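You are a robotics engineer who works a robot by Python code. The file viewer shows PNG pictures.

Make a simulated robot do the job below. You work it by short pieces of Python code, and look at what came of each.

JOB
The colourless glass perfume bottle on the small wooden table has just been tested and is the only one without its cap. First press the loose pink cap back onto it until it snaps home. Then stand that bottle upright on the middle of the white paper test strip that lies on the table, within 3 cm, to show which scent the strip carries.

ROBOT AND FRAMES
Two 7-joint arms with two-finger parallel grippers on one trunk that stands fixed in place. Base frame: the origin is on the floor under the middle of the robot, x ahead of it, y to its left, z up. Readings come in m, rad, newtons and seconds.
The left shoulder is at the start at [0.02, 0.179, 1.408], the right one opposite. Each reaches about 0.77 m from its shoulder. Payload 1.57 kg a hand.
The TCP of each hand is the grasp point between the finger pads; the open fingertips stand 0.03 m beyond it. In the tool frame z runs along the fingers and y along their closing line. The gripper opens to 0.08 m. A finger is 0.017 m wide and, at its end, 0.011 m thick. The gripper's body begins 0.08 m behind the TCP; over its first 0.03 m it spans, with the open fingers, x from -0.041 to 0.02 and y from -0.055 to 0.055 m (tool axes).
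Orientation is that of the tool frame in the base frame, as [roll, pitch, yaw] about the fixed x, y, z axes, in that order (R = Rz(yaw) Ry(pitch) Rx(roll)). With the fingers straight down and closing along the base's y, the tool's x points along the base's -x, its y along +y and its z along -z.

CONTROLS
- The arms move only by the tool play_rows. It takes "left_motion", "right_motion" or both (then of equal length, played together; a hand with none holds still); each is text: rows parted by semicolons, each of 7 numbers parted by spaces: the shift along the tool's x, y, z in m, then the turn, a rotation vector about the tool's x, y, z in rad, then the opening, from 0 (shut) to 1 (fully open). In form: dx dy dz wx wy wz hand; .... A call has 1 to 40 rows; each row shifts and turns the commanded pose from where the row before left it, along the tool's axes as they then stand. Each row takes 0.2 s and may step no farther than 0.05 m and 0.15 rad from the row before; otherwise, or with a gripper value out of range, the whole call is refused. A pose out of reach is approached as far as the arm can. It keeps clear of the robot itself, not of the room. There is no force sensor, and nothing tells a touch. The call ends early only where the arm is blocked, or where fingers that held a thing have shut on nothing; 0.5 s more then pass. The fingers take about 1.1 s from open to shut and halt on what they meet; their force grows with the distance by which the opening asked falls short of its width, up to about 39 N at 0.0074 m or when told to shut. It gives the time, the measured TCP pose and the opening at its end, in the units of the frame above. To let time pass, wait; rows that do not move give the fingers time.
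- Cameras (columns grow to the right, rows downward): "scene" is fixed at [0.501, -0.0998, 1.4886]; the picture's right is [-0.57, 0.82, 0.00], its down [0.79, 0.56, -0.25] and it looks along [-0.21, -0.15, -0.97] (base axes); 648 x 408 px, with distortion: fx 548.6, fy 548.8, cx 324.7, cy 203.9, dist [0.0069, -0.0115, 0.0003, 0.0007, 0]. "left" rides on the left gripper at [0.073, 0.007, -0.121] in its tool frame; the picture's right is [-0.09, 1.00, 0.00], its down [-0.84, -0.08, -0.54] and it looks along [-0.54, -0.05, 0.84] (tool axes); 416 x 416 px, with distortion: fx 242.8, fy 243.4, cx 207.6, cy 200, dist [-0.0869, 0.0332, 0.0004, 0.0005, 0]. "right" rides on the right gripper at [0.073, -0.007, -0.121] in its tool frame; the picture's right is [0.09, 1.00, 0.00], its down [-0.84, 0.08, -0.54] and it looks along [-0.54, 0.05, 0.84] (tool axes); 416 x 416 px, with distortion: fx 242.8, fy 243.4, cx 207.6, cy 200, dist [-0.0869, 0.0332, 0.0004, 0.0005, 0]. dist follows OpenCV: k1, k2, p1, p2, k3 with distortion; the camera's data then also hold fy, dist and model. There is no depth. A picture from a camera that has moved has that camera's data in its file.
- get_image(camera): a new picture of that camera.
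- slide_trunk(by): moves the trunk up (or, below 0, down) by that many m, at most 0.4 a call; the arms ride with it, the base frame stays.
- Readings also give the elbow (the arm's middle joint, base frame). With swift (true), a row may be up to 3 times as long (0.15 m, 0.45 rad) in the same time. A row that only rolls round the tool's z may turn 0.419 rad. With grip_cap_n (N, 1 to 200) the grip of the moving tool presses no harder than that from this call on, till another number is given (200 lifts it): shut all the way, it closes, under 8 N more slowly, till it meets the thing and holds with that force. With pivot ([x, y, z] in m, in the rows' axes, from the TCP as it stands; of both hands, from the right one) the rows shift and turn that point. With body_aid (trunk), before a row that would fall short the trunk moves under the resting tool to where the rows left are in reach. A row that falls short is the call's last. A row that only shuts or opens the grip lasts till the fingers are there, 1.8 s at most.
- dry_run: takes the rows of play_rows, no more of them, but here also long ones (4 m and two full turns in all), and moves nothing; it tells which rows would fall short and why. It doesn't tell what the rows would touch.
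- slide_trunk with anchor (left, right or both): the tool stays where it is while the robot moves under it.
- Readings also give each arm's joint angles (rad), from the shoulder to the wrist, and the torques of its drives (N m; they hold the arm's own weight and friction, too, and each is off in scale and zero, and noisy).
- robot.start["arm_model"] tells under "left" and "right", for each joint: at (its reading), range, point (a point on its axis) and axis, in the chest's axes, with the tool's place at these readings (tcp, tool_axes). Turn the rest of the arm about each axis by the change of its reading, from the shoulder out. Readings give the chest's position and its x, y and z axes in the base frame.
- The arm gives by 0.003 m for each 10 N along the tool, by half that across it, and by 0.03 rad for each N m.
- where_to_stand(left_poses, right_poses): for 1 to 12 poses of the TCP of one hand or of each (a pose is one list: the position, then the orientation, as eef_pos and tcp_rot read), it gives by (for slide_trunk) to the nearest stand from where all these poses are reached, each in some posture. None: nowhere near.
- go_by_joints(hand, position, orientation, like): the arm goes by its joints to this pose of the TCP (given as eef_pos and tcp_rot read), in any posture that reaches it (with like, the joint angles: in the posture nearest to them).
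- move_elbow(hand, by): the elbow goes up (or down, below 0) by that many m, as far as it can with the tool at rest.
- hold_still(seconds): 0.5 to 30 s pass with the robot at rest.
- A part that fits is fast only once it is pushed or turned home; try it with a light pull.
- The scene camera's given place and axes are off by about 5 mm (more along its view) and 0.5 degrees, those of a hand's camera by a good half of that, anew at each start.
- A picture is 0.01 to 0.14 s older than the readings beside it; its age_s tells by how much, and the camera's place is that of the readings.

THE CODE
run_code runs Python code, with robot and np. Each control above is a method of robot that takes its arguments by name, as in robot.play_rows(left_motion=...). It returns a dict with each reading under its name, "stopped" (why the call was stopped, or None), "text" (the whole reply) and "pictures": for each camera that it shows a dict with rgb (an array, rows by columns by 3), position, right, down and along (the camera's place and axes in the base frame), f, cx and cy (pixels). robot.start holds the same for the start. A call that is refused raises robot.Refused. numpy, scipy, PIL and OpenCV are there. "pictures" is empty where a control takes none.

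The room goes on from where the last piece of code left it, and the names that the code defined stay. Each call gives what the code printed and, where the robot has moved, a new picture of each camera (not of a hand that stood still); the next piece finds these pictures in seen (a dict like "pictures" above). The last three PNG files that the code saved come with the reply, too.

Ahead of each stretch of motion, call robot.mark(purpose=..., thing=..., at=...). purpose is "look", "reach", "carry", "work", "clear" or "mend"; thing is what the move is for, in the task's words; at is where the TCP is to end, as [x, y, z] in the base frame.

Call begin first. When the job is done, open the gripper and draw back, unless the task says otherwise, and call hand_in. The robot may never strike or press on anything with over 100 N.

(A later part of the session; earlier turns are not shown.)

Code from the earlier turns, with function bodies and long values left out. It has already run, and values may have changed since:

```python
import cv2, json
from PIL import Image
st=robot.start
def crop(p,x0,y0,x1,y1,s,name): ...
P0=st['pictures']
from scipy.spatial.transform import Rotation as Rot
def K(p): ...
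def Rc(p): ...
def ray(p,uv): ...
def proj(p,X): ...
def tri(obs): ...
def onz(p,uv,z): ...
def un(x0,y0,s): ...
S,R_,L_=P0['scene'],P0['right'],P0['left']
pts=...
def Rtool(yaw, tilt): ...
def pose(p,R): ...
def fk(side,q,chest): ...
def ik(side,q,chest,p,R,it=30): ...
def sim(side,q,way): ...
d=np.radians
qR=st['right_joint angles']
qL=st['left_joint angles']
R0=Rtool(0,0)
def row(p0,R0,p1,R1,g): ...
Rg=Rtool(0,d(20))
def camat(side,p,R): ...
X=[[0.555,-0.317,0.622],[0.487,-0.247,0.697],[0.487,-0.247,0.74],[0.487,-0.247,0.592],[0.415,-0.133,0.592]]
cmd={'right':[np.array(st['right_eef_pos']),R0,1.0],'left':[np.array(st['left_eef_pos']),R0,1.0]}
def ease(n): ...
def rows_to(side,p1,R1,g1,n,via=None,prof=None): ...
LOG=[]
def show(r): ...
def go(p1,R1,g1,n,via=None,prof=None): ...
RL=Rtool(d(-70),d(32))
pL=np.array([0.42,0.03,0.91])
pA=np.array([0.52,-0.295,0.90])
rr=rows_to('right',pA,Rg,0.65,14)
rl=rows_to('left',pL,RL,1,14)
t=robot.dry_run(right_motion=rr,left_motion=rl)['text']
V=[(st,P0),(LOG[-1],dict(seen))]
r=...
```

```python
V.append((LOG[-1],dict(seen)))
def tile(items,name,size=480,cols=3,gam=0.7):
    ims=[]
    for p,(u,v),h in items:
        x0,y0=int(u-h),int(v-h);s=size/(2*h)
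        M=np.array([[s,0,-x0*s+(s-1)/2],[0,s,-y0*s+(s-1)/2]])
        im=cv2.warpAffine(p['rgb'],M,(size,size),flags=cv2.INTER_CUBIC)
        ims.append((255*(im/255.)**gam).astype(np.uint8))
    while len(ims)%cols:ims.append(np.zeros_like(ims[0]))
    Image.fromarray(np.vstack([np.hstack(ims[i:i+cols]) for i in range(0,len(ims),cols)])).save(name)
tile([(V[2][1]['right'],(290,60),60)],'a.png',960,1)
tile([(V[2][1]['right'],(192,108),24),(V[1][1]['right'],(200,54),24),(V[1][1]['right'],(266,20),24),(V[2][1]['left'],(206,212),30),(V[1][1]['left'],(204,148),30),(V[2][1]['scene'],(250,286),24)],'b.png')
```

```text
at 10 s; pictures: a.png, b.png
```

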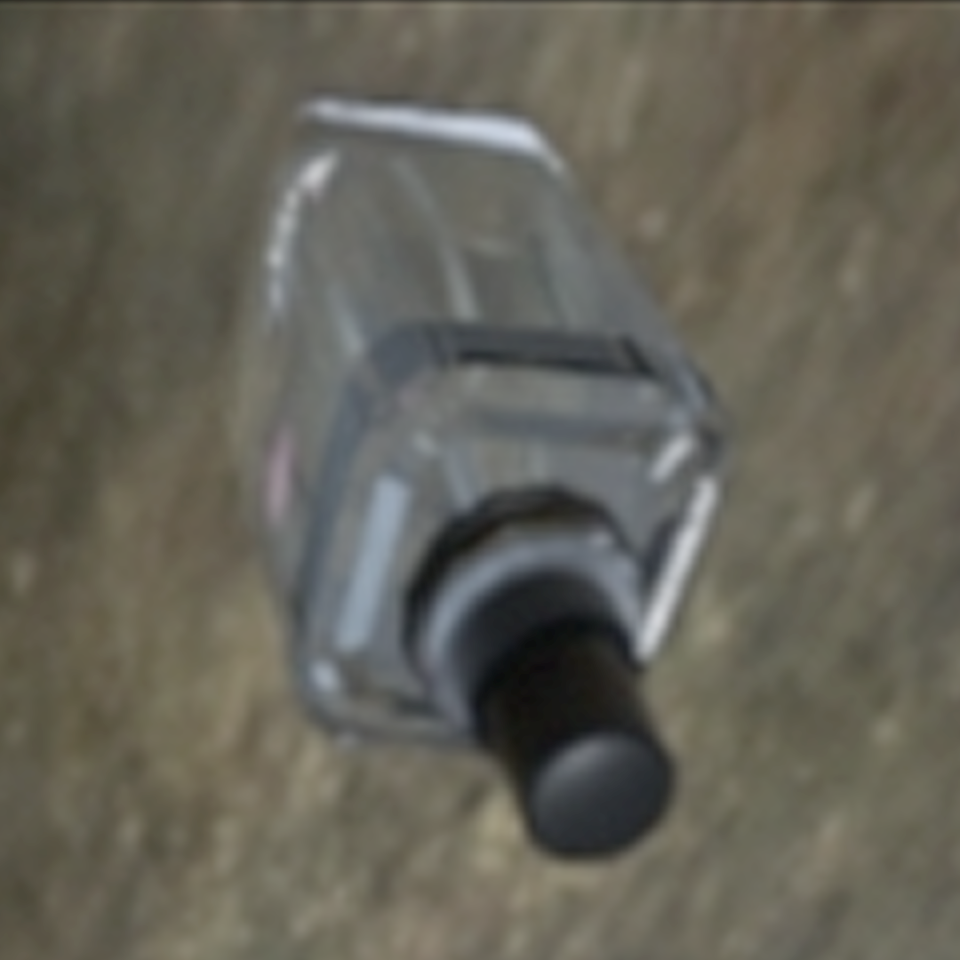

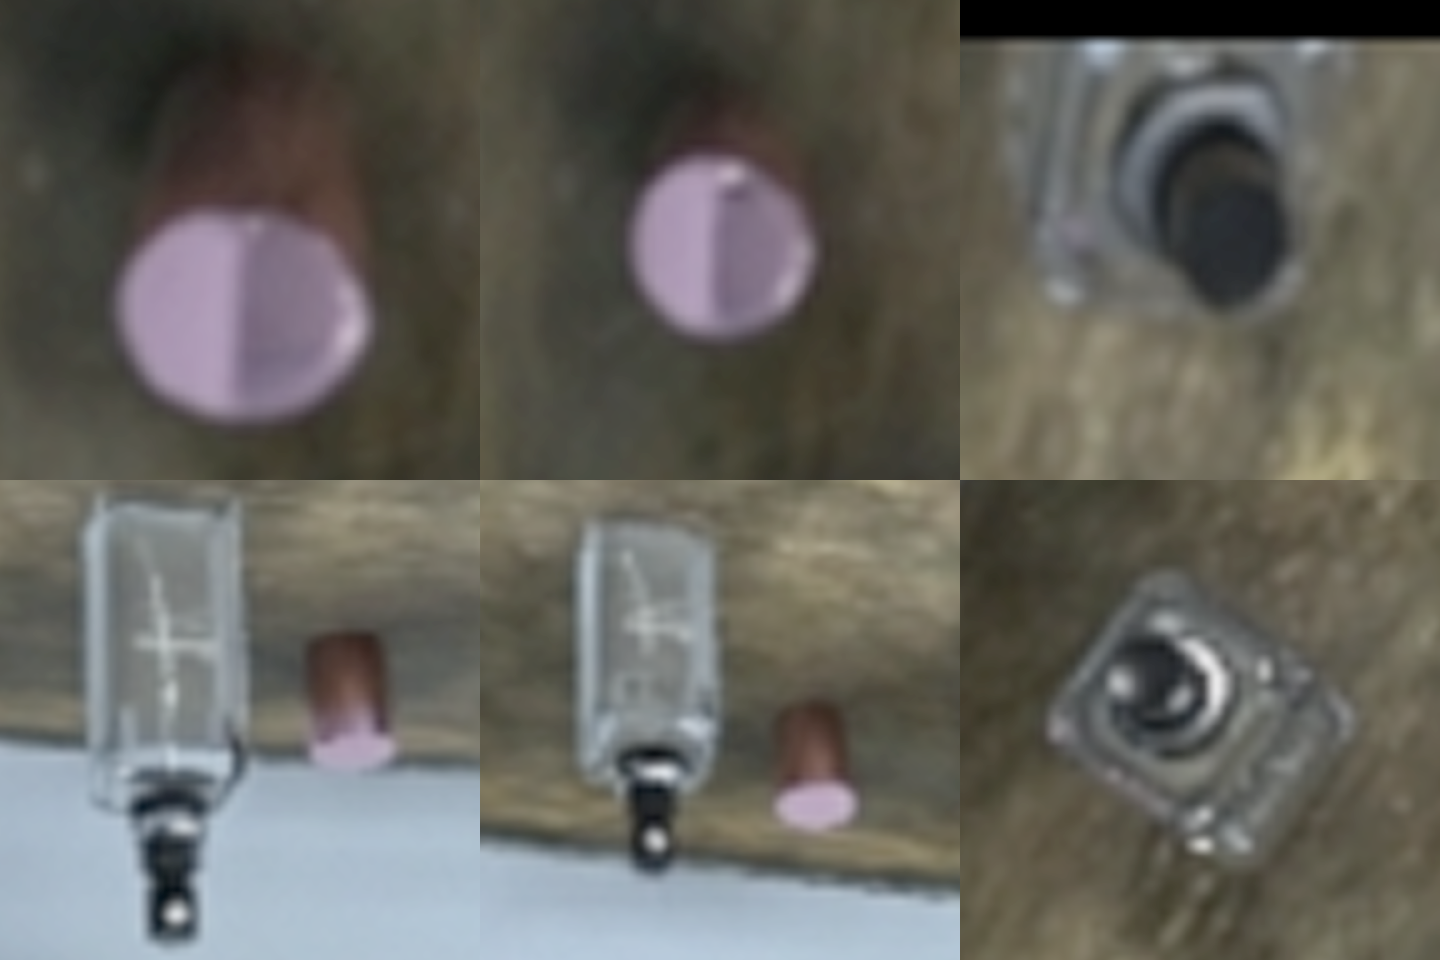

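```python
from scipy.optimize import least_squares
def ut(u,v,h,size=480,ox=0,oy=0):
    f=un(int(u-h),int(v-h),size/(2*h));return lambda X,Y:f(X-ox,Y-oy)
OB={} # name -> list of (view, cam, uv, sigma)
for k,o in pts.items():
    OB[k]=[(0,cn,np.array(uv,float),0.4 if k not in('nozzle','corner','scr1','scr2') else 0.8) for cn,(p,uv) in zip(('scene','right','left'),o)]
OB['captop']+=[(2,'right',ut(192,108,24)(245,315),.25),(1,'right',ut(200,54,24,ox=480)(722,247),.25),(2,'left',ut(206,212,30,oy=480)(353,751),.4),(1,'left',ut(204,148,30,ox=480,oy=480)(816,805),.4)]
OB['nozzle']+=[(2,'right',ut(290,60,60,960)(601,794),.3),(1,'right',ut(266,20,24,ox=960)(1235,248),.5),(2,'left',ut(206,212,30,oy=480)(174,934),.5),(1,'left',ut(204,148,30,ox=480,oy=480)(653,860),.6)]
# table texture features
def ortho(p,z,x0=0.24,x1=0.78,y0=-0.41,y1=-0.02,res=0.001):
    xs,ys=np.meshgrid(np.arange(x0,x1,res),np.arange(y0,y1,res),indexing='ij')
    Xw=np.c_[xs.ravel(),ys.ravel(),np.full(xs.size,z)]
    Y=(Xw-p['position'])@Rc(p);x,y=Y[:,0]/Y[:,2],Y[:,1]/Y[:,2];r2=x*x+y*y;k1,k2,p1,p2,_=p['dist'];f=1+k1*r2+k2*r2*r2
    u=(x*f+2*p1*x*y+p2*(r2+2*x*x))*p['f']+p['cx'];v=(y*f+p1*(r2+2*y*y)+2*p2*x*y)*p['fy']+p['cy']
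    u[Y[:,2]<0.01]=-9
    return cv2.remap(p['rgb'],u.reshape(xs.shape).astype('f4'),v.reshape(xs.shape).astype('f4'),cv2.INTER_CUBIC)
CAL={c:np.zeros(6) for c in('scene','right','left')};VE={}
def corr(p,e):
    q=dict(p);R=Rc(p);q['position']=p['position']+R@e[:3];R=R@Rot.from_rotvec(e[3:]).as_matrix();q['right'],q['down'],q['along']=R.T;return q
def cam(i,c): return corr(V[i][1][c],CAL[c]+VE.get((i,c),0))
def hp(im):
    g=np.log(im.astype('f4').mean(2)+8);return cv2.GaussianBlur(g,(0,0),1.3)-cv2.GaussianBlur(g,(0,0),6)
def texmatch(zt,views,Wd=10):
    for k in [k for k in OB if k.startswith('T')]:del OB[k]
    cs=cam(0,'scene');ref=hp(ortho(cs,zt));H=16
    for (i,c) in views:
        p=cam(i,c);im=hp(ortho(p,zt));n=0
        for a_ in range(36,510,24):
            for b_ in range(40,360,24):
                Xr=np.array([0.24+a_*.001,-0.41+b_*.001,zt])
                if min(np.hypot(Xr[0]-x,Xr[1]-y)-rr for x,y,rr in[(.555,-.32,.03),(.487,-.255,.04),(.345,-.28,.05),(.665,-.26,.04)])<0:continue
                t=ref[a_-H:a_+H+1,b_-H:b_+H+1];w=im[a_-H-Wd:a_+H+Wd+1,b_-H-Wd:b_+H+Wd+1]
                m=cv2.matchTemplate(w,t,cv2.TM_CCOEFF_NORMED);y,x=np.unravel_index(m.argmax(),m.shape)
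                if m.max()<0.68 or not(0<y<2*Wd and 0<x<2*Wd):continue
                dy=y-Wd+.5*(m[y-1,x]-m[y+1,x])/(m[y-1,x]-2*m[y,x]+m[y+1,x]);dx=x-Wd+.5*(m[y,x-1]-m[y,x+1])/(m[y,x-1]-2*m[y,x]+m[y,x+1])
                k='T%d_%d'%(a_,b_);OB.setdefault(k,[(0,'scene',proj(cs,Xr)[0],.3)]).append((i,c,proj(p,Xr+[dy*.001,dx*.001,0])[0],.4));n+=1
        print((i,c),n,end='; ')
    print()
from scipy.sparse import lil_matrix
def ba():
    global PT,ZT
    names=list(OB);flat=lambda k:k[0]=='T' or k in('s1','s2','s3','s4')
    views=sorted({(i,c) for k in names for i,c,_,_ in OB[k]});hv=[v for v in views if v[1]!='scene']
    X0=np.array([tri([(cam(i,c),uv) for i,c,uv,s in OB[k]])[0] for k in names]);fl=np.array([flat(k) for k in names])
    G={v:[(j,uv,s) for j,k in enumerate(names) for i,c,uv,s in OB[k] if (i,c)==v] for v in views}
    G={v:(np.array([g[0] for g in L]),np.array([g[1] for g in L]),np.array([g[2] for g in L])) for v,L in G.items()}
    cs=['scene','right','left'];n0=19+6*len(hv)
    pri=np.r_[.004,.004,.007,[.007]*3,[.002]*3,[.004]*3,[.002]*3,[.004]*3]
    def f(x):
        Xs=x[n0:].reshape(-1,3);res=[x[:18]/pri,(x[19:n0].reshape(-1,6)/np.r_[[.0003]*3,[.001]*3]).ravel(),(Xs[fl,2]-x[18])/.0003]
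        for v in views:
            e=x[6*cs.index(v[1]):][:6]+(x[19+6*hv.index(v):][:6] if v in hv else 0);j,uv,s=G[v]
            res.append(((proj(corr(V[v[0]][1][v[1]],e),Xs[j])-uv)/s[:,None]).ravel())
        return np.concatenate(res)
    X0[fl,2]=0.592
    x=np.r_[np.concatenate([CAL[c] for c in cs]),0.592,np.zeros(6*len(hv)),X0.ravel()]
    npri=18+6*len(hv)
    for it in range(5):
        r0=f(x);J=np.zeros((len(r0),len(x)))
        for j in range(n0):
            y=x.copy();y[j]+=1e-6;J[:,j]=(f(y)-r0)/1e-6
        own=np.r_[np.full(npri,-1),np.nonzero(fl)[0],np.concatenate([np.repeat(G[v][0],2) for v in views])];m=np.nonzero(own>=0)[0]
        for ax in range(3):
            y=x.copy();y[n0+ax::3]+=1e-6;J[m,n0+3*own[m]+ax]=((f(y)-r0)/1e-6)[m]
        w=np.ones(len(r0))
        if it>0:w[npri:]=1/np.sqrt(1+(r0[npri:]/2)**2)
        Jw=J*w[:,None];Hs=Jw.T@Jw;x=x-np.linalg.solve(Hs,Jw.T@(r0*w))
    sd=np.sqrt(np.diag(np.linalg.inv(Hs)))
    for i,c in enumerate(cs):CAL[c]=x[6*i:6*i+6];print(c,CAL[c],sd[6*i:6*i+6])
    for i,v in enumerate(hv):VE[v]=x[19+6*i:][:6]
    ZT=x[18];PT=dict(zip(names,x[n0:].reshape(-1,3)));print('ZT',ZT,sd[18],'rms',np.sqrt(np.mean(f(x)**2)))
    for j,k in enumerate(names):
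        if k[0]!='T':print(k,PT[k],sd[n0+3*j:][:3],[np.round(proj(cam(i,c),PT[k])[0]-uv,1).tolist() for i,c,uv,s in OB[k]] if k in('captop','nozzle') else '')
ba()
HV=[(i,c) for i in range(3) for c in('right','left')]
texmatch(ZT,HV);ba()
Image.fromarray(np.vstack([np.hstack([ortho(cam(i,c),ZT) for i,c in rw]) for rw in([(0,'scene'),(0,'right'),(1,'right'),(2,'right')],[(2,'scene'),(0,'left'),(1,'left'),(2,'left')])])).save('a.png')
```

```text
scene [ 0.0028 -0.0036 -0.0017  0.0049  0.0056 -0.0068] [0.0031 0.0031 0.0025 0.0036 0.0035 0.003 ]
right [ 0.0001  0.0009  0.0022  0.0022  0.0008 -0.0027] [0.0014 0.0014 0.0011 0.0022 0.0025 0.0023]
left [ 0.0003 -0.0007 -0.0013  0.002  -0.0004 -0.0009] [0.0014 0.0015 0.0014 0.0027 0.0026 0.0026]
ZT 0.5989229832396754 0.0022604937459342793 rms 0.4683355024940715
captop [ 0.5491 -0.313   0.6289] [0.0011 0.0015 0.0019] [[0.2, 0.3], [0.1, -0.0], [-0.1, 0.2], [0.1, -0.0], [-0.2, -0.0], [-0.2, 0.0], [0.1, 0.0]]
pinkb [ 0.3473 -0.2661  0.7086] [0.001  0.0014 0.0019] 
nozzle [ 0.4808 -0.2442  0.7031] [0.0009 0.0014 0.0017] [[0.3, -0.6], [0.9, -0.2], [-0.1, 0.1], [-0.1, 0.1], [0.1, -0.2], [0.0, -0.1], [0.3, 0.1]]
s1 [ 0.3955 -0.196   0.5989] [0.0011 0.0014 0.0023] 
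s2 [ 0.4165 -0.1959  0.599 ] [0.0011 0.0014 0.0023] 
s3 [ 0.3956 -0.0683  0.5989] [0.0011 0.0012 0.0023] 
s4 [ 0.4264 -0.0686  0.599 ] [0.0012 0.0012 0.0023] 
scr1 [ 0.2514 -0.3506  0.5985] [0.0013 0.0019 0.0034] 
scr2 [ 0.2475 -0.1043  0.6003] [0.0013 0.0014 0.0031] 
corner [ 0.2392 -0.0293  0.6006] [0.0014 0.0015 0.0033] 
(0, 'right') 113; (0, 'left') 106; (1, 'right') 61; (1, 'left') 126; (2, 'right') 49; (2, 'left') 97; 
scene [ 0.0045 -0.0064 -0.0018 -0.0002  0.0046 -0.0053] [0.002  0.002  0.0012 0.0022 0.0022 0.0014]
right [ 0.0017  0.0006  0.0031 -0.0007  0.     -0.0033] [0.001  0.0011 0.0007 0.0012 0.0015 0.0013]
left [ 0.0018 -0.0015 -0.0009 -0.0006 -0.0006  0.0002] [0.0007 0.001  0.0008 0.001  0.0014 0.0011]
ZT 0.5987023669976692 0.0014930831832331449 rms 0.6694675949820468
captop [ 0.5497 -0.3116  0.6297] [0.0007 0.001  0.0015] [[0.3, 0.1], [0.0, -0.1], [-0.2, 0.2], [-0.0, 0.1], [-0.1, -0.0], [-0.3, -0.2], [-0.0, -0.1]]
pinkb [ 0.3481 -0.2645  0.7085] [0.0007 0.0009 0.0015] 
nozzle [ 0.4815 -0.2431  0.7034] [0.0006 0.0009 0.0014] [[0.2, -0.7], [0.7, -0.3], [-0.4, 0.0], [-0.1, 0.1], [0.2, -0.3], [-0.2, -0.4], [0.0, -0.1]]
s1 [ 0.3968 -0.1944  0.5986] [0.0007 0.0009 0.0015] 
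s2 [ 0.4178 -0.1944  0.5988] [0.0007 0.0009 0.0015] 
s3 [ 0.3969 -0.0668  0.5987] [0.0007 0.0008 0.0015] 
s4 [ 0.4277 -0.0671  0.5987] [0.0007 0.0008 0.0015] 
scr1 [ 0.2526 -0.3489  0.5981] [0.001  0.0015 0.0029] 
scr2 [ 0.2487 -0.1027  0.5992] [0.001  0.0011 0.0026] 
corner [ 0.2405 -0.0276  0.5993] [0.0011 0.0012 0.0026]
at 10 s; pictures: a.png
```

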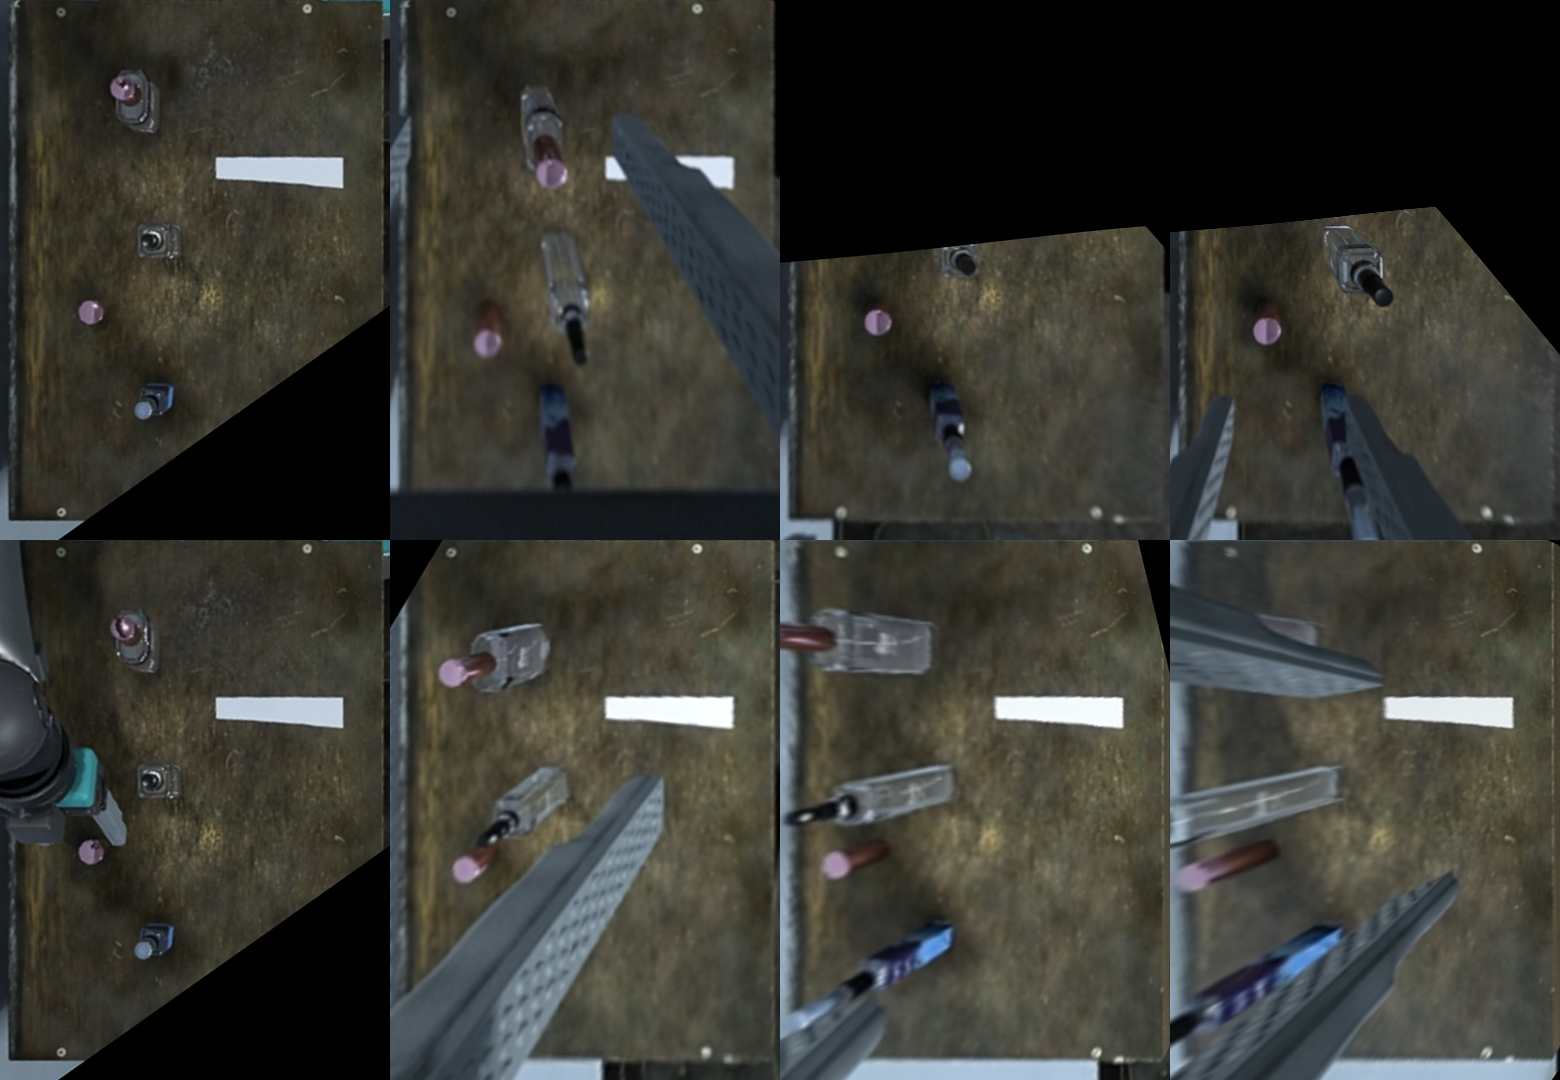

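```python
def circ(c,r,R=None):
    t=np.linspace(0,2*np.pi,60);P=np.c_[r*np.cos(t),r*np.sin(t),0*t]
    return np.array(c)+(R.apply(P) if R is not None else P)
def tile2(items,name,curves,size=640,cols=2,gam=0.7):
    ims=[];COL=[(255,0,0),(0,255,0),(0,160,255),(255,255,0),(255,0,255),(0,255,255)]
    for p,(u,v),h in items:
        x0,y0=int(u-h),int(v-h);s=size/(2*h)
        M=np.array([[s,0,-x0*s+(s-1)/2],[0,s,-y0*s+(s-1)/2]])
        im=cv2.warpAffine(p['rgb'],M,(size,size),flags=cv2.INTER_CUBIC);im=(255*(im/255.)**gam).astype(np.uint8)
        for j,C in enumerate(curves):
            uv=proj(p,C)*s+M[:,2];cv2.polylines(im,[np.round(uv*16).astype(np.int32)],False,COL[j%6],1,cv2.LINE_AA,4)
        ims.append(im)
    while len(ims)%cols:ims.append(np.zeros_like(ims[0]))
    Image.fromarray(np.vstack([np.hstack(ims[i:i+cols]) for i in range(0,len(ims),cols)])).save(name)
CT=PT['captop'].copy();NZ=PT['nozzle'].copy();ez=np.array([0,0,1.])
cv=[circ(CT,.0115),circ([CT[0],CT[1],ZT],.0115),circ(NZ,.005),circ(NZ-.02*ez,.0085),circ(NZ-.03*ez,.0095),circ([NZ[0],NZ[1],ZT],.016)]
tile2([(cam(2,'right'),(192,108),24),(cam(2,'right'),(295,80),32),(cam(2,'left'),(206,212),30),(cam(1,'left'),(204,148),30)],'a.png',cv)
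PB=PT['pinkb']
tile2([(cam(1,'left'),(128,148),30),(cam(0,'left'),(52,122),30)],'b.png',[circ(PB,.0115),circ(PB-.031*ez,.0115)])
def finger(r,sgn):
    R=Rot.from_euler('xyz',r['right_tcp_rot']);y=sgn*r['right_opening']/2
    return np.array(r['right_eef_pos'])+R.apply([[.0085,y,-.05],[.0085,y,.03],[-.0085,y,.03],[-.0085,y,-.05]])
tile2([(cam(2,'right'),(205,200),70),(cam(2,'left'),(212,268),28)],'c.png',[finger(V[2][0],1),finger(V[2][0],-1)],800)
```

```text
at 10 s; pictures: a.png, b.png, c.png
```

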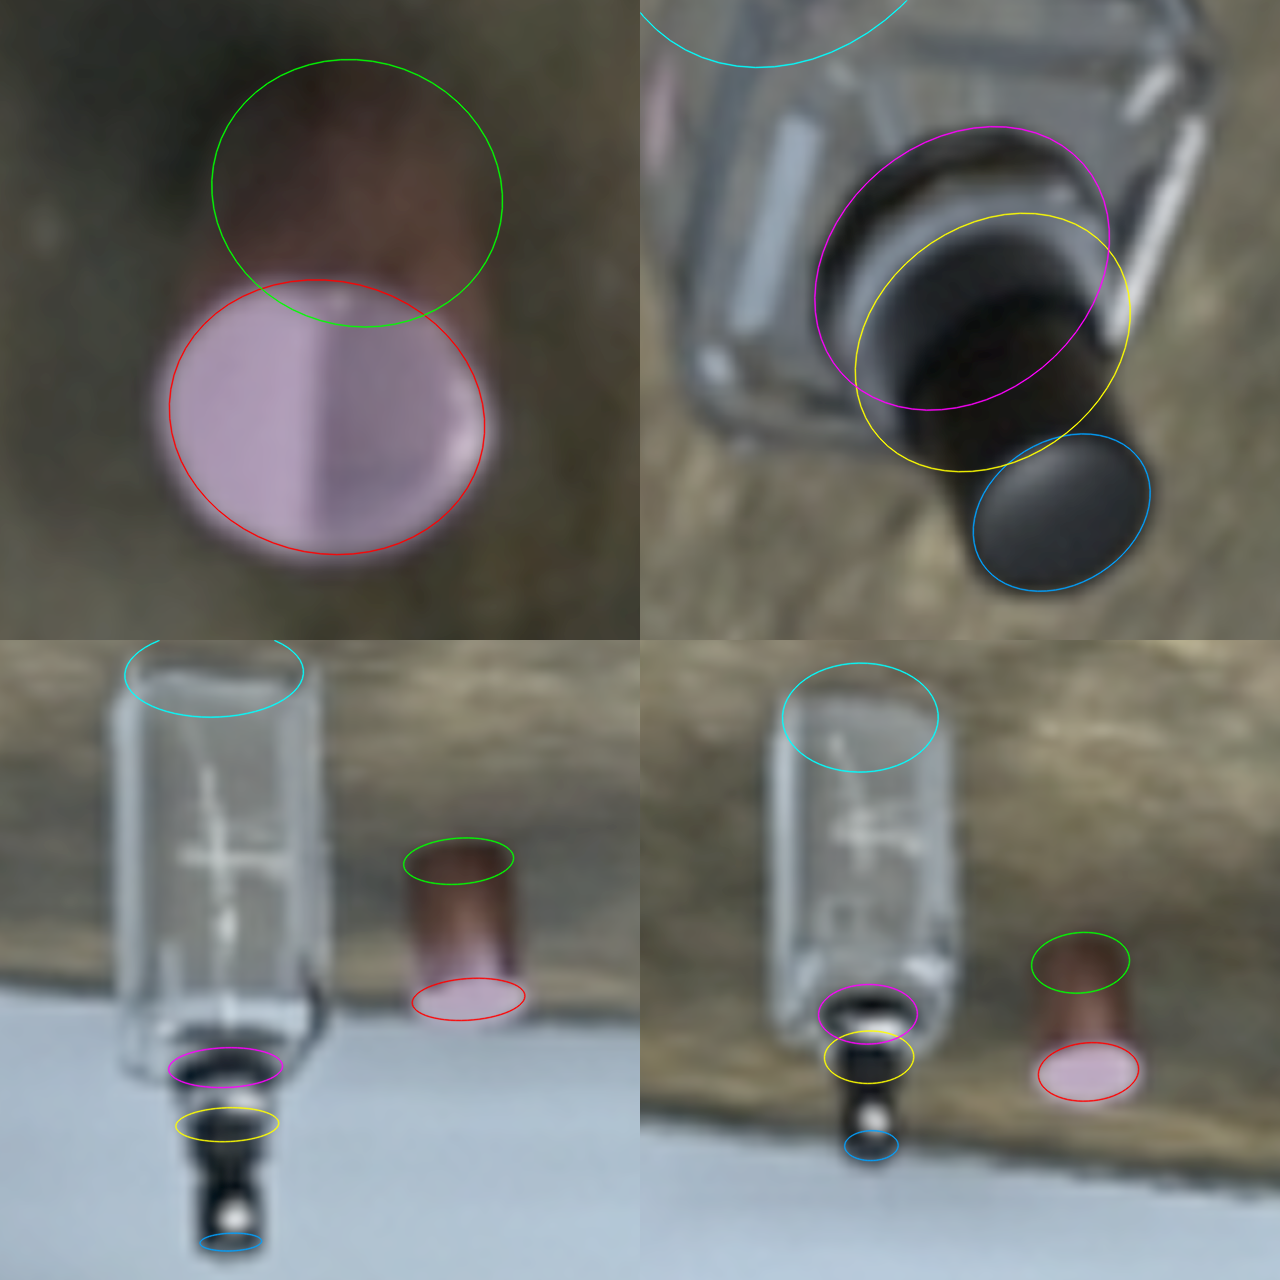

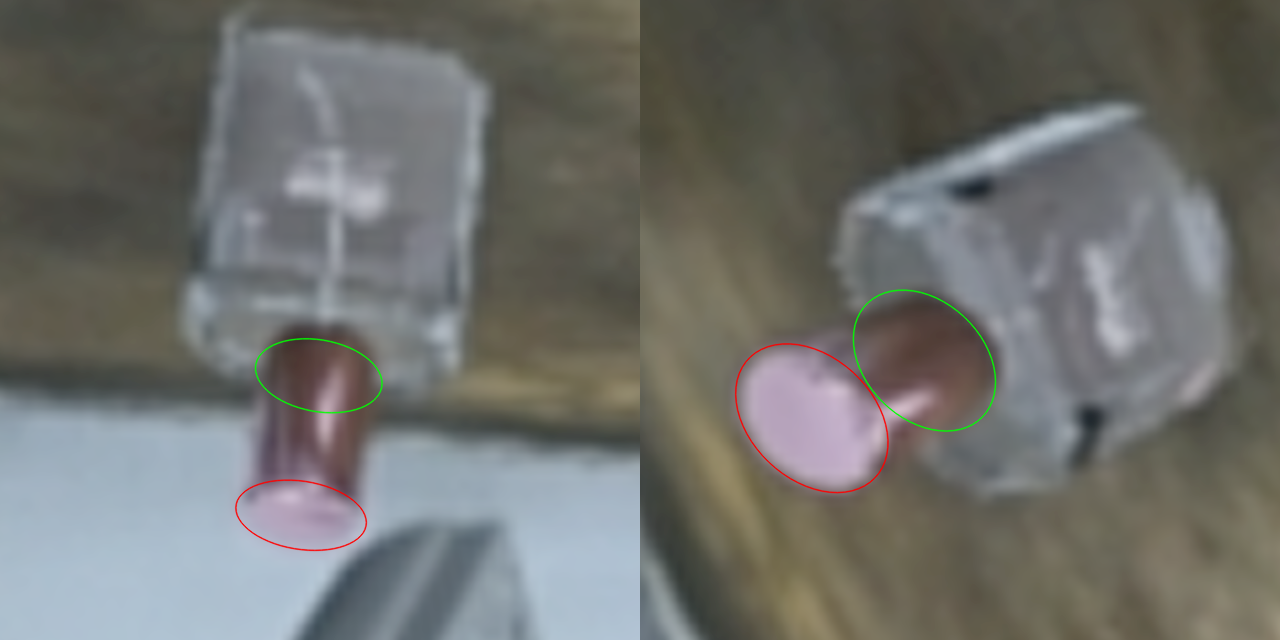

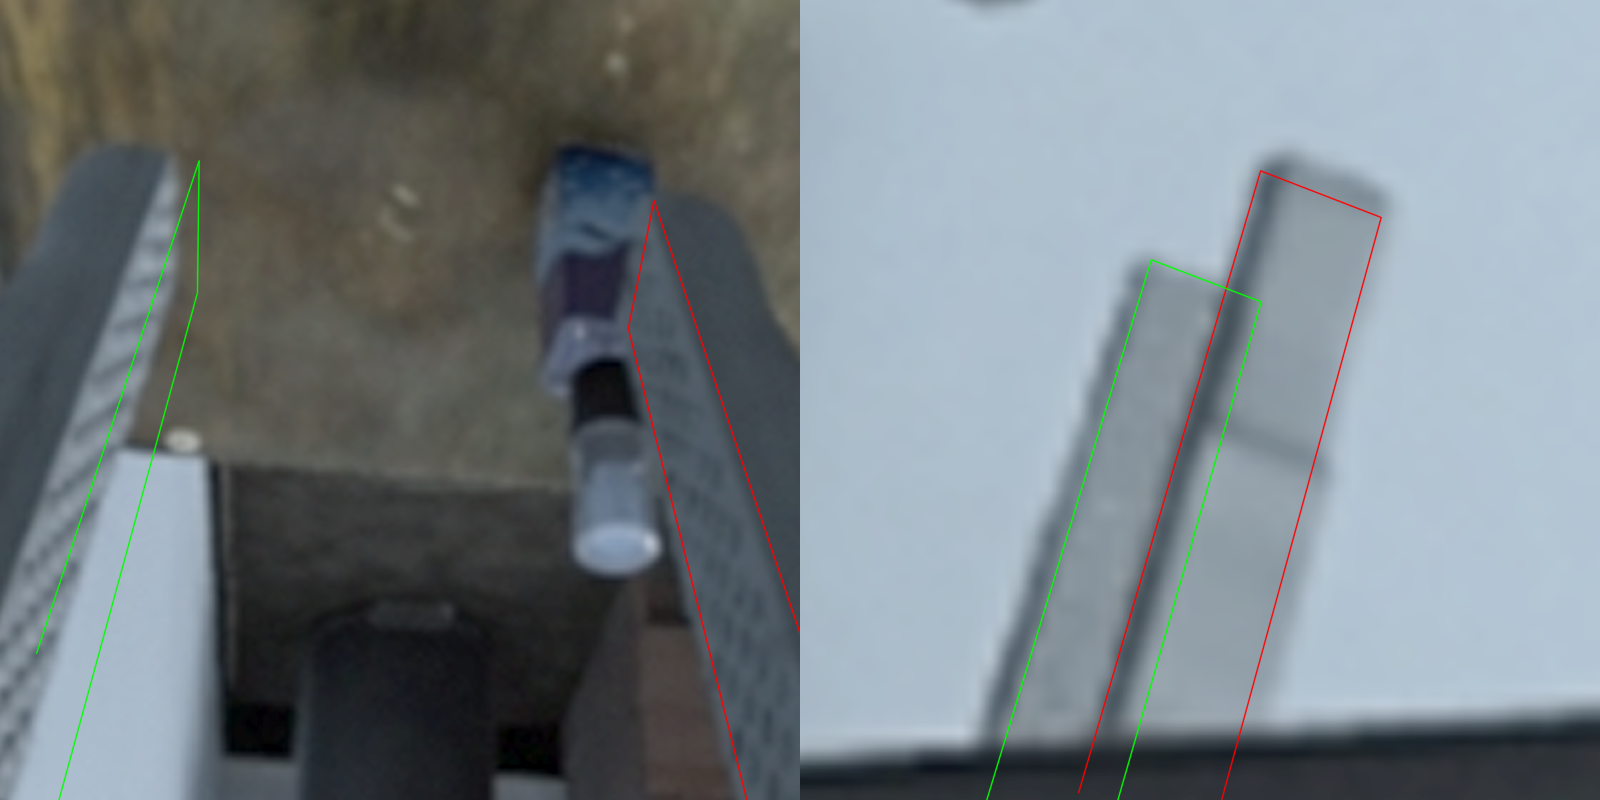

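```python
cmd['right'][0]=np.array([0.5198,-0.2945,0.751])
pG=np.array([0.5434,-0.3105,0.636])
rr=rows_to('right',pG,Rg,0.65,9,via=[[0.5434,-0.3105,0.70]]);t=robot.dry_run(right_motion=rr)['text'];print(t)
if t=='every row is in reach':
    robot.mark(purpose='reach',thing='loose pink cap',at=pG.tolist())
    r=go(pG,Rg,0.65,9,via=[[0.5434,-0.3105,0.70]])
```

```text
every row is in reach
t 12.5 stopped None
  right_eef_pos [0.5427, -0.3128, 0.6336]
  right_tcp_rot [-3.14, 0.347, -3.14]
  right_opening 0.0521
  right_elbow [0.2011, -0.32, 0.8281]
  right_joint angles [0.682, 0.539, -0.408, 1.14, 0.634, -1.328, 0.096]
  right_joint torques [13.23, 4.69, 2.99, 4.31, 0.03, 0.39, 0.06]
  left_eef_pos [0.4201, 0.0289, 0.7591]
  chest position [-0.0007, 0.0005, 1.0071]
at 13 s; pictures: scene, right
```

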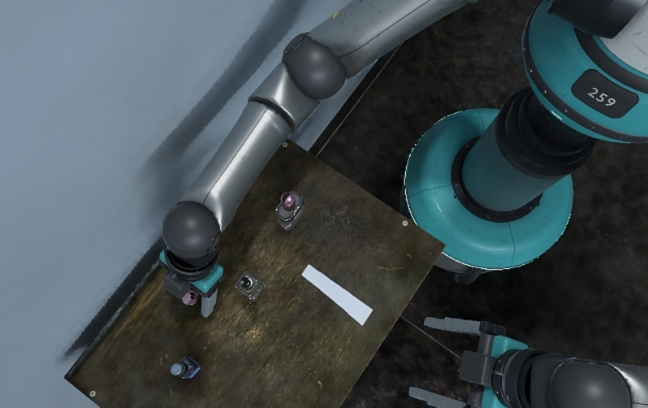

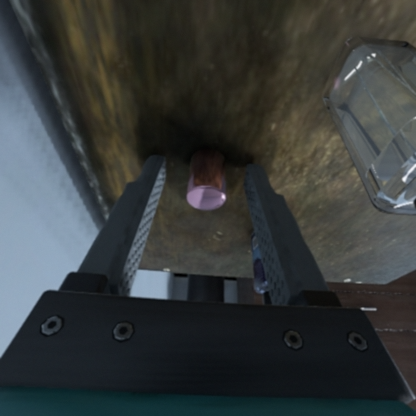

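```python
def snap():
    ps={}
    for c in('scene','right','left'):
        r=robot.get_image(camera=c);ps[c]=r['pictures'][c]
    V.append((LOG[-1],ps));return len(V)-1
i=snap()
print(V[i][1]['left']['position'],V[2][1]['left']['position'])
g=lambda p:p['rgb'][60:200,60:260].astype('f4').mean(2)
print(cv2.phaseCorrelate(g(V[2][1]['left'])[:90],g(V[3][1]['left'])[:90],cv2.createHanningWindow((200,90),cv2.CV_32F)))
tile2([(cam(i,'right'),(205,185),60),(cam(i,'left'),(212,215),30)],'a.png',[circ(CT,.012),circ([CT[0],CT[1],ZT],.0115),finger(V[i][0],1),finger(V[i][0],-1)],800)
tile([(cam(i,'right'),(205,185),50),(cam(i,'left'),(212,215),30)],'b.png',800,2)
```

```text
[0.3826 0.1505 0.8238] [0.3826 0.1505 0.8252]
((0.1267739719213523, 0.5567995062269091), 0.9919900224473741)
at 13 s; pictures: a.png, b.png
```

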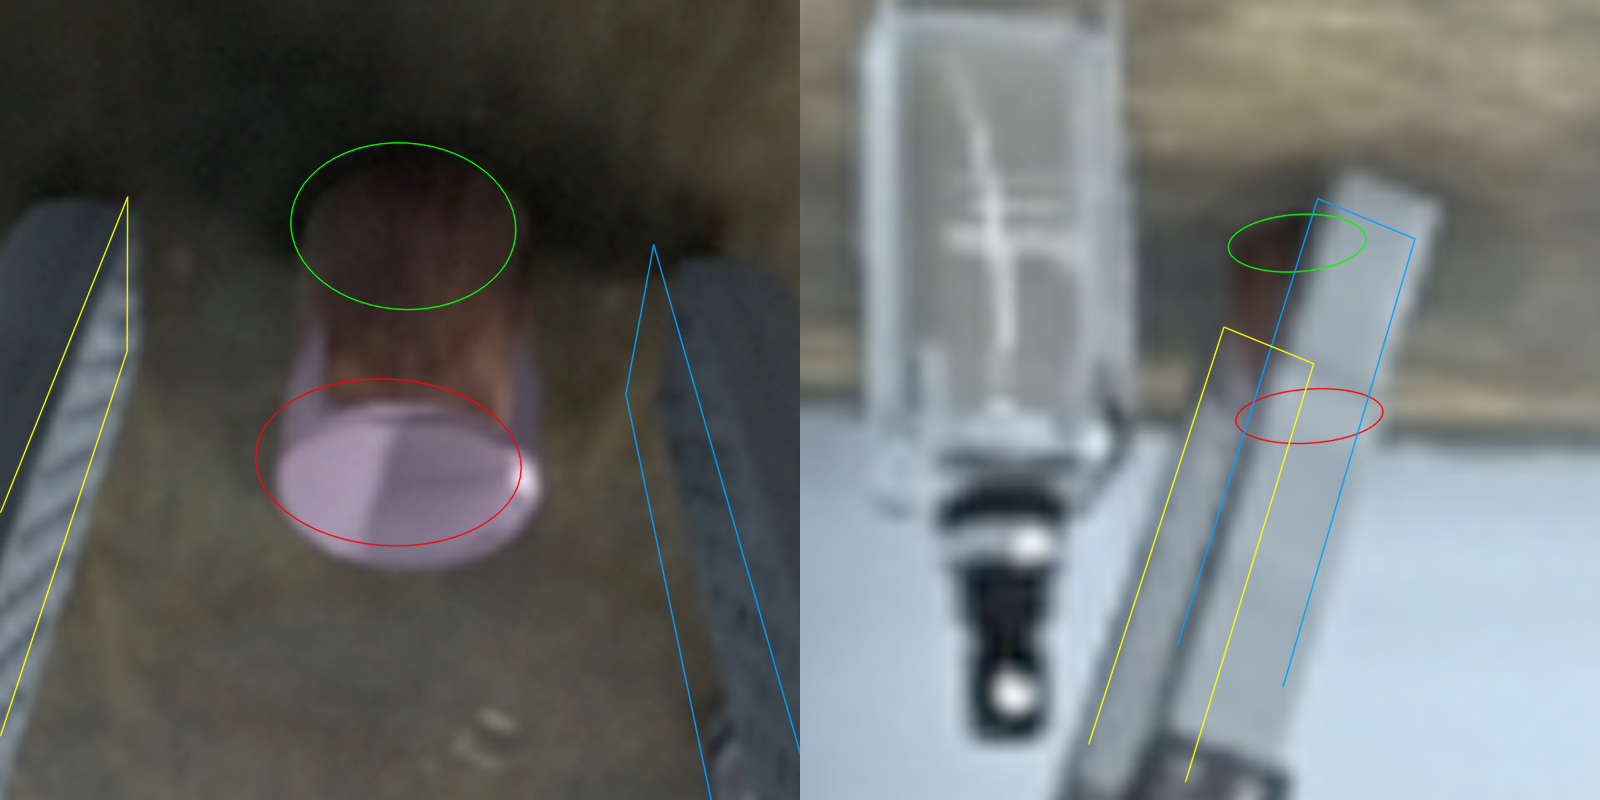

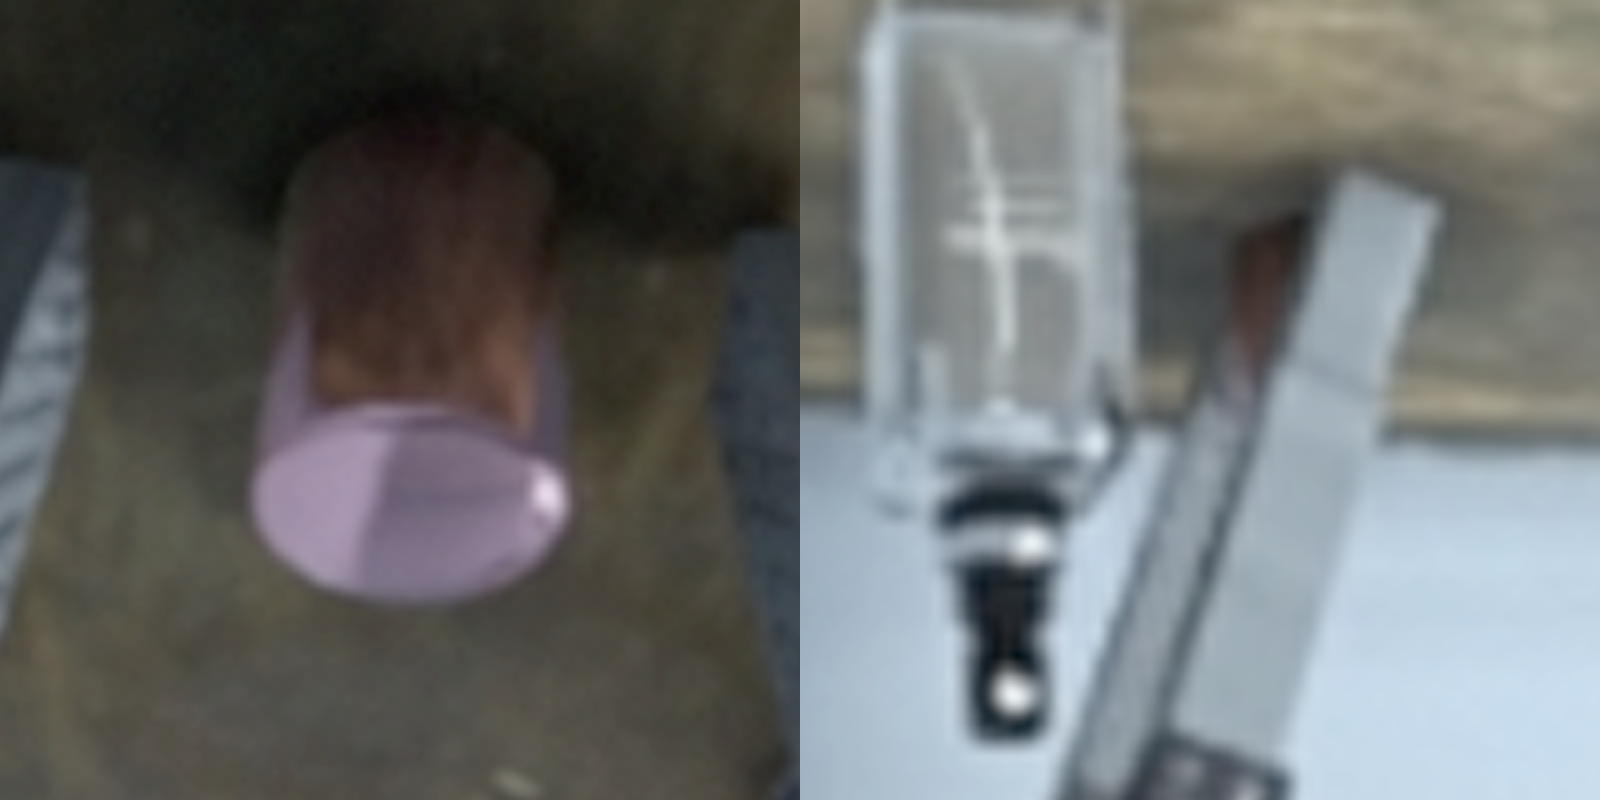

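```python
def tcp_from_cam(p,side='right'):
    s=-1 if side=='right' else 1
    A=np.array([[-s*0.0925,0.9957,0],[-0.8376,-s*0.0777,-0.5407],[-0.5384,-s*0.0502,0.8412]]).T
    U,_,Vt=np.linalg.svd(A);R=Rc(p)@(U@Vt).T
    return p['position']-R@np.array([0.073,s*0.007,-0.121]),Rot.from_matrix(R)
for r,ps in V:
    for sd in('right','left'):
        t,R=tcp_from_cam(ps[sd],sd);print(sd,t,np.array(r[sd+'_eef_pos']),R.as_euler('xyz'),r[sd+'_tcp_rot'])
print(tcp_from_cam(seen['right'])[0])
r=robot.get_image(camera='right');print(r['text'],tcp_from_cam(r['pictures']['right'])[0])
```

```text
right [ 0.2692 -0.2963  0.8436] [ 0.2708 -0.2948  0.8461] [-3.1413 -0.      3.141 ] [3.141, 0.0, 3.14]
left [0.3384 0.0127 0.966 ] [0.3387 0.0137 0.9661] [-3.141   0.0001  3.141 ] [3.141, -0.001, -3.141]
right [ 0.5196 -0.2953  0.8986] [ 0.5189 -0.2939  0.8995] [ 3.1416  0.3466 -3.1393] [3.141, 0.343, -3.139]
left [0.4201 0.0296 0.9112] [0.4198 0.0293 0.9103] [-3.1374  0.5591  1.921 ] [-3.138, 0.557, 1.921]
right [ 0.5193 -0.2964  0.7483] [ 0.5198 -0.2943  0.7513] [-3.1404  0.3513 -3.1406] [-3.138, 0.349, -3.14]
left [0.4194 0.0297 0.7613] [0.4204 0.0302 0.761 ] [-3.1381  0.5585  1.9253] [-3.138, 0.558, 1.925]
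right [ 0.5425 -0.3106  0.6335] [ 0.5427 -0.3128  0.6336] [-3.1386  0.3483 -3.1387] [-3.14, 0.347, -3.14]
left [0.4192 0.0297 0.7599] [0.4201 0.0289 0.7591] [-3.1374  0.5588  1.924 ] [-3.137, 0.558, 1.925]
[ 0.5425 -0.3106  0.6335]
taken [ 0.5425 -0.3106  0.6335]
at 13 s; pictures: none, as the robot has not moved
```

```python
robot.mark(purpose='reach',thing='loose pink cap',at=[0.543,-0.310,0.636])
pG2=pG+[-0.0005,0.0007,0.0015]
r=robot.play_rows(right_motion=row(pG,Rg,pG2,Rg,0.5)+'; 0 0 0 0 0 0 0');cmd['right']=[pG2,Rg,0];show(r)
i=snap()
tile([(cam(i,'right'),(205,185),50),(cam(i,'left'),(212,215),30)],'b.png',800,2)
```

```text
t 13.4 stopped None
  right_eef_pos [0.5439, -0.3101, 0.6361]
  right_tcp_rot [-3.14, 0.349, -3.139]
  right_opening 0.0223
  right_elbow [0.2, -0.321, 0.8276]
  right_joint angles [0.681, 0.543, -0.408, 1.15, 0.635, -1.333, 0.099]
  right_joint torques [13.66, 3.61, 2.74, 3.79, 0.04, 0.33, 0.03]
  left_eef_pos [0.4201, 0.0289, 0.759]
  chest position [-0.0007, 0.0005, 1.0071]
at 13 s; pictures: scene, right, b.png
```

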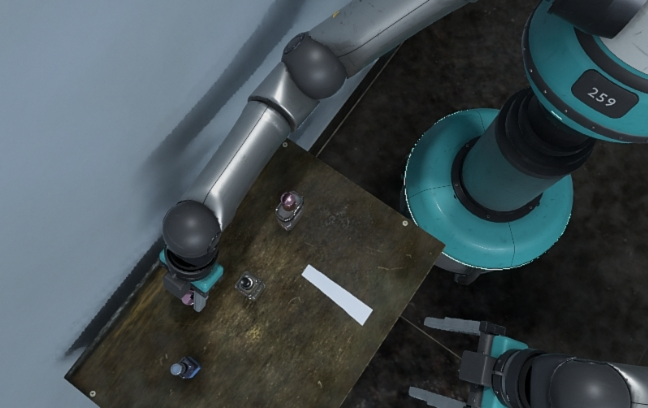

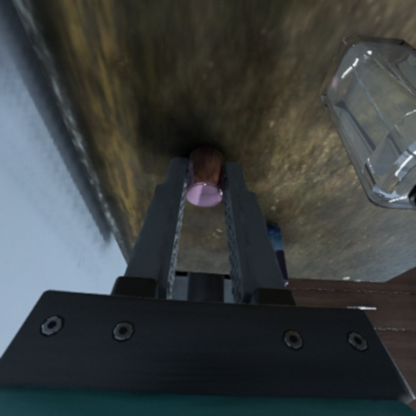

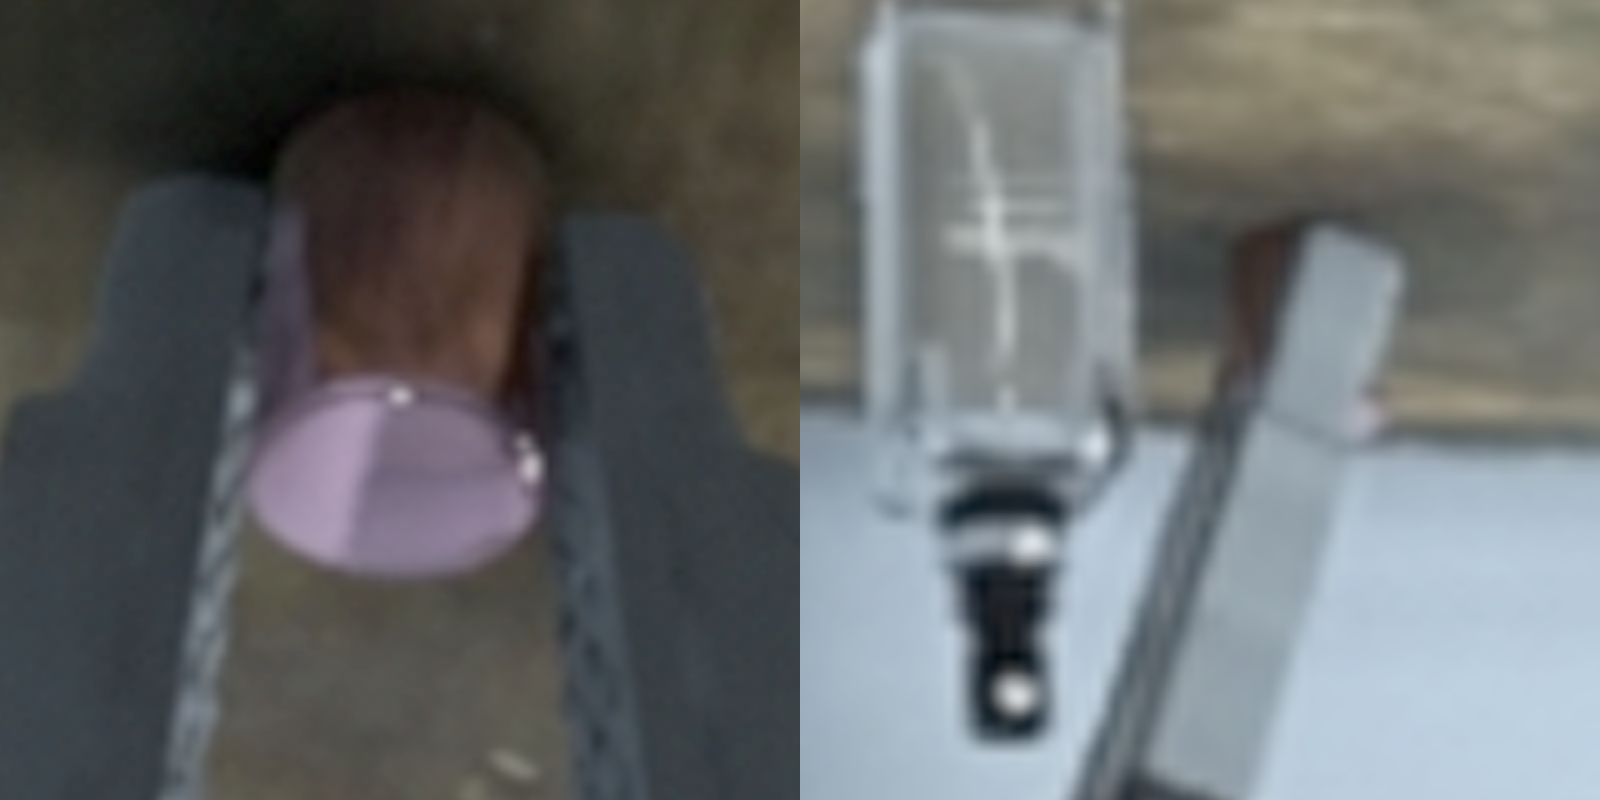

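```python
dxy=NZ-CT
pH=pG2+np.array([dxy[0],dxy[1],NZ[2]-ZT+0.021]);print(pH)
via=[[pG2[0],pG2[1],0.72],[0.525,-0.292,0.772]]
t=robot.dry_run(right_motion=rows_to('right',pH,Rg,0,12,via))['text'];print(t)
if t=='every row is in reach':
    robot.mark(purpose='carry',thing='loose pink cap',at=pH.tolist())
    r=go(pH,Rg,0,12,via)
    i=snap()
    tile([(cam(i,'right'),(205,160),56),(cam(i,'left'),(200,240),30)],'b.png',800,2)
    tile2([(cam(i,'right'),(205,160),56),(cam(i,'left'),(200,240),30)],'a.png',[circ(NZ,.005),circ(NZ+.021*ez,.0115),circ(NZ+.052*ez,.012),circ(NZ-.03*ez,.0095)],800)
```

```text
[ 0.4747 -0.2413  0.7632]
every row is in reach
t 16.1 stopped None
  right_eef_pos [0.4748, -0.2415, 0.762]
  right_tcp_rot [-3.139, 0.351, -3.14]
  right_opening 0.0223
  right_elbow [0.1863, -0.3365, 0.8307]
  right_joint angles [0.641, 0.611, -0.354, 1.81, 0.691, -1.836, 0.438]
  right_joint torques [12.33, 3.14, 3.52, 2.88, -0.03, 0.25, 0.01]
  left_eef_pos [0.4201, 0.0289, 0.759]
  chest position [-0.0007, 0.0006, 1.0071]
at 16 s; pictures: scene, right, b.png, a.png
```

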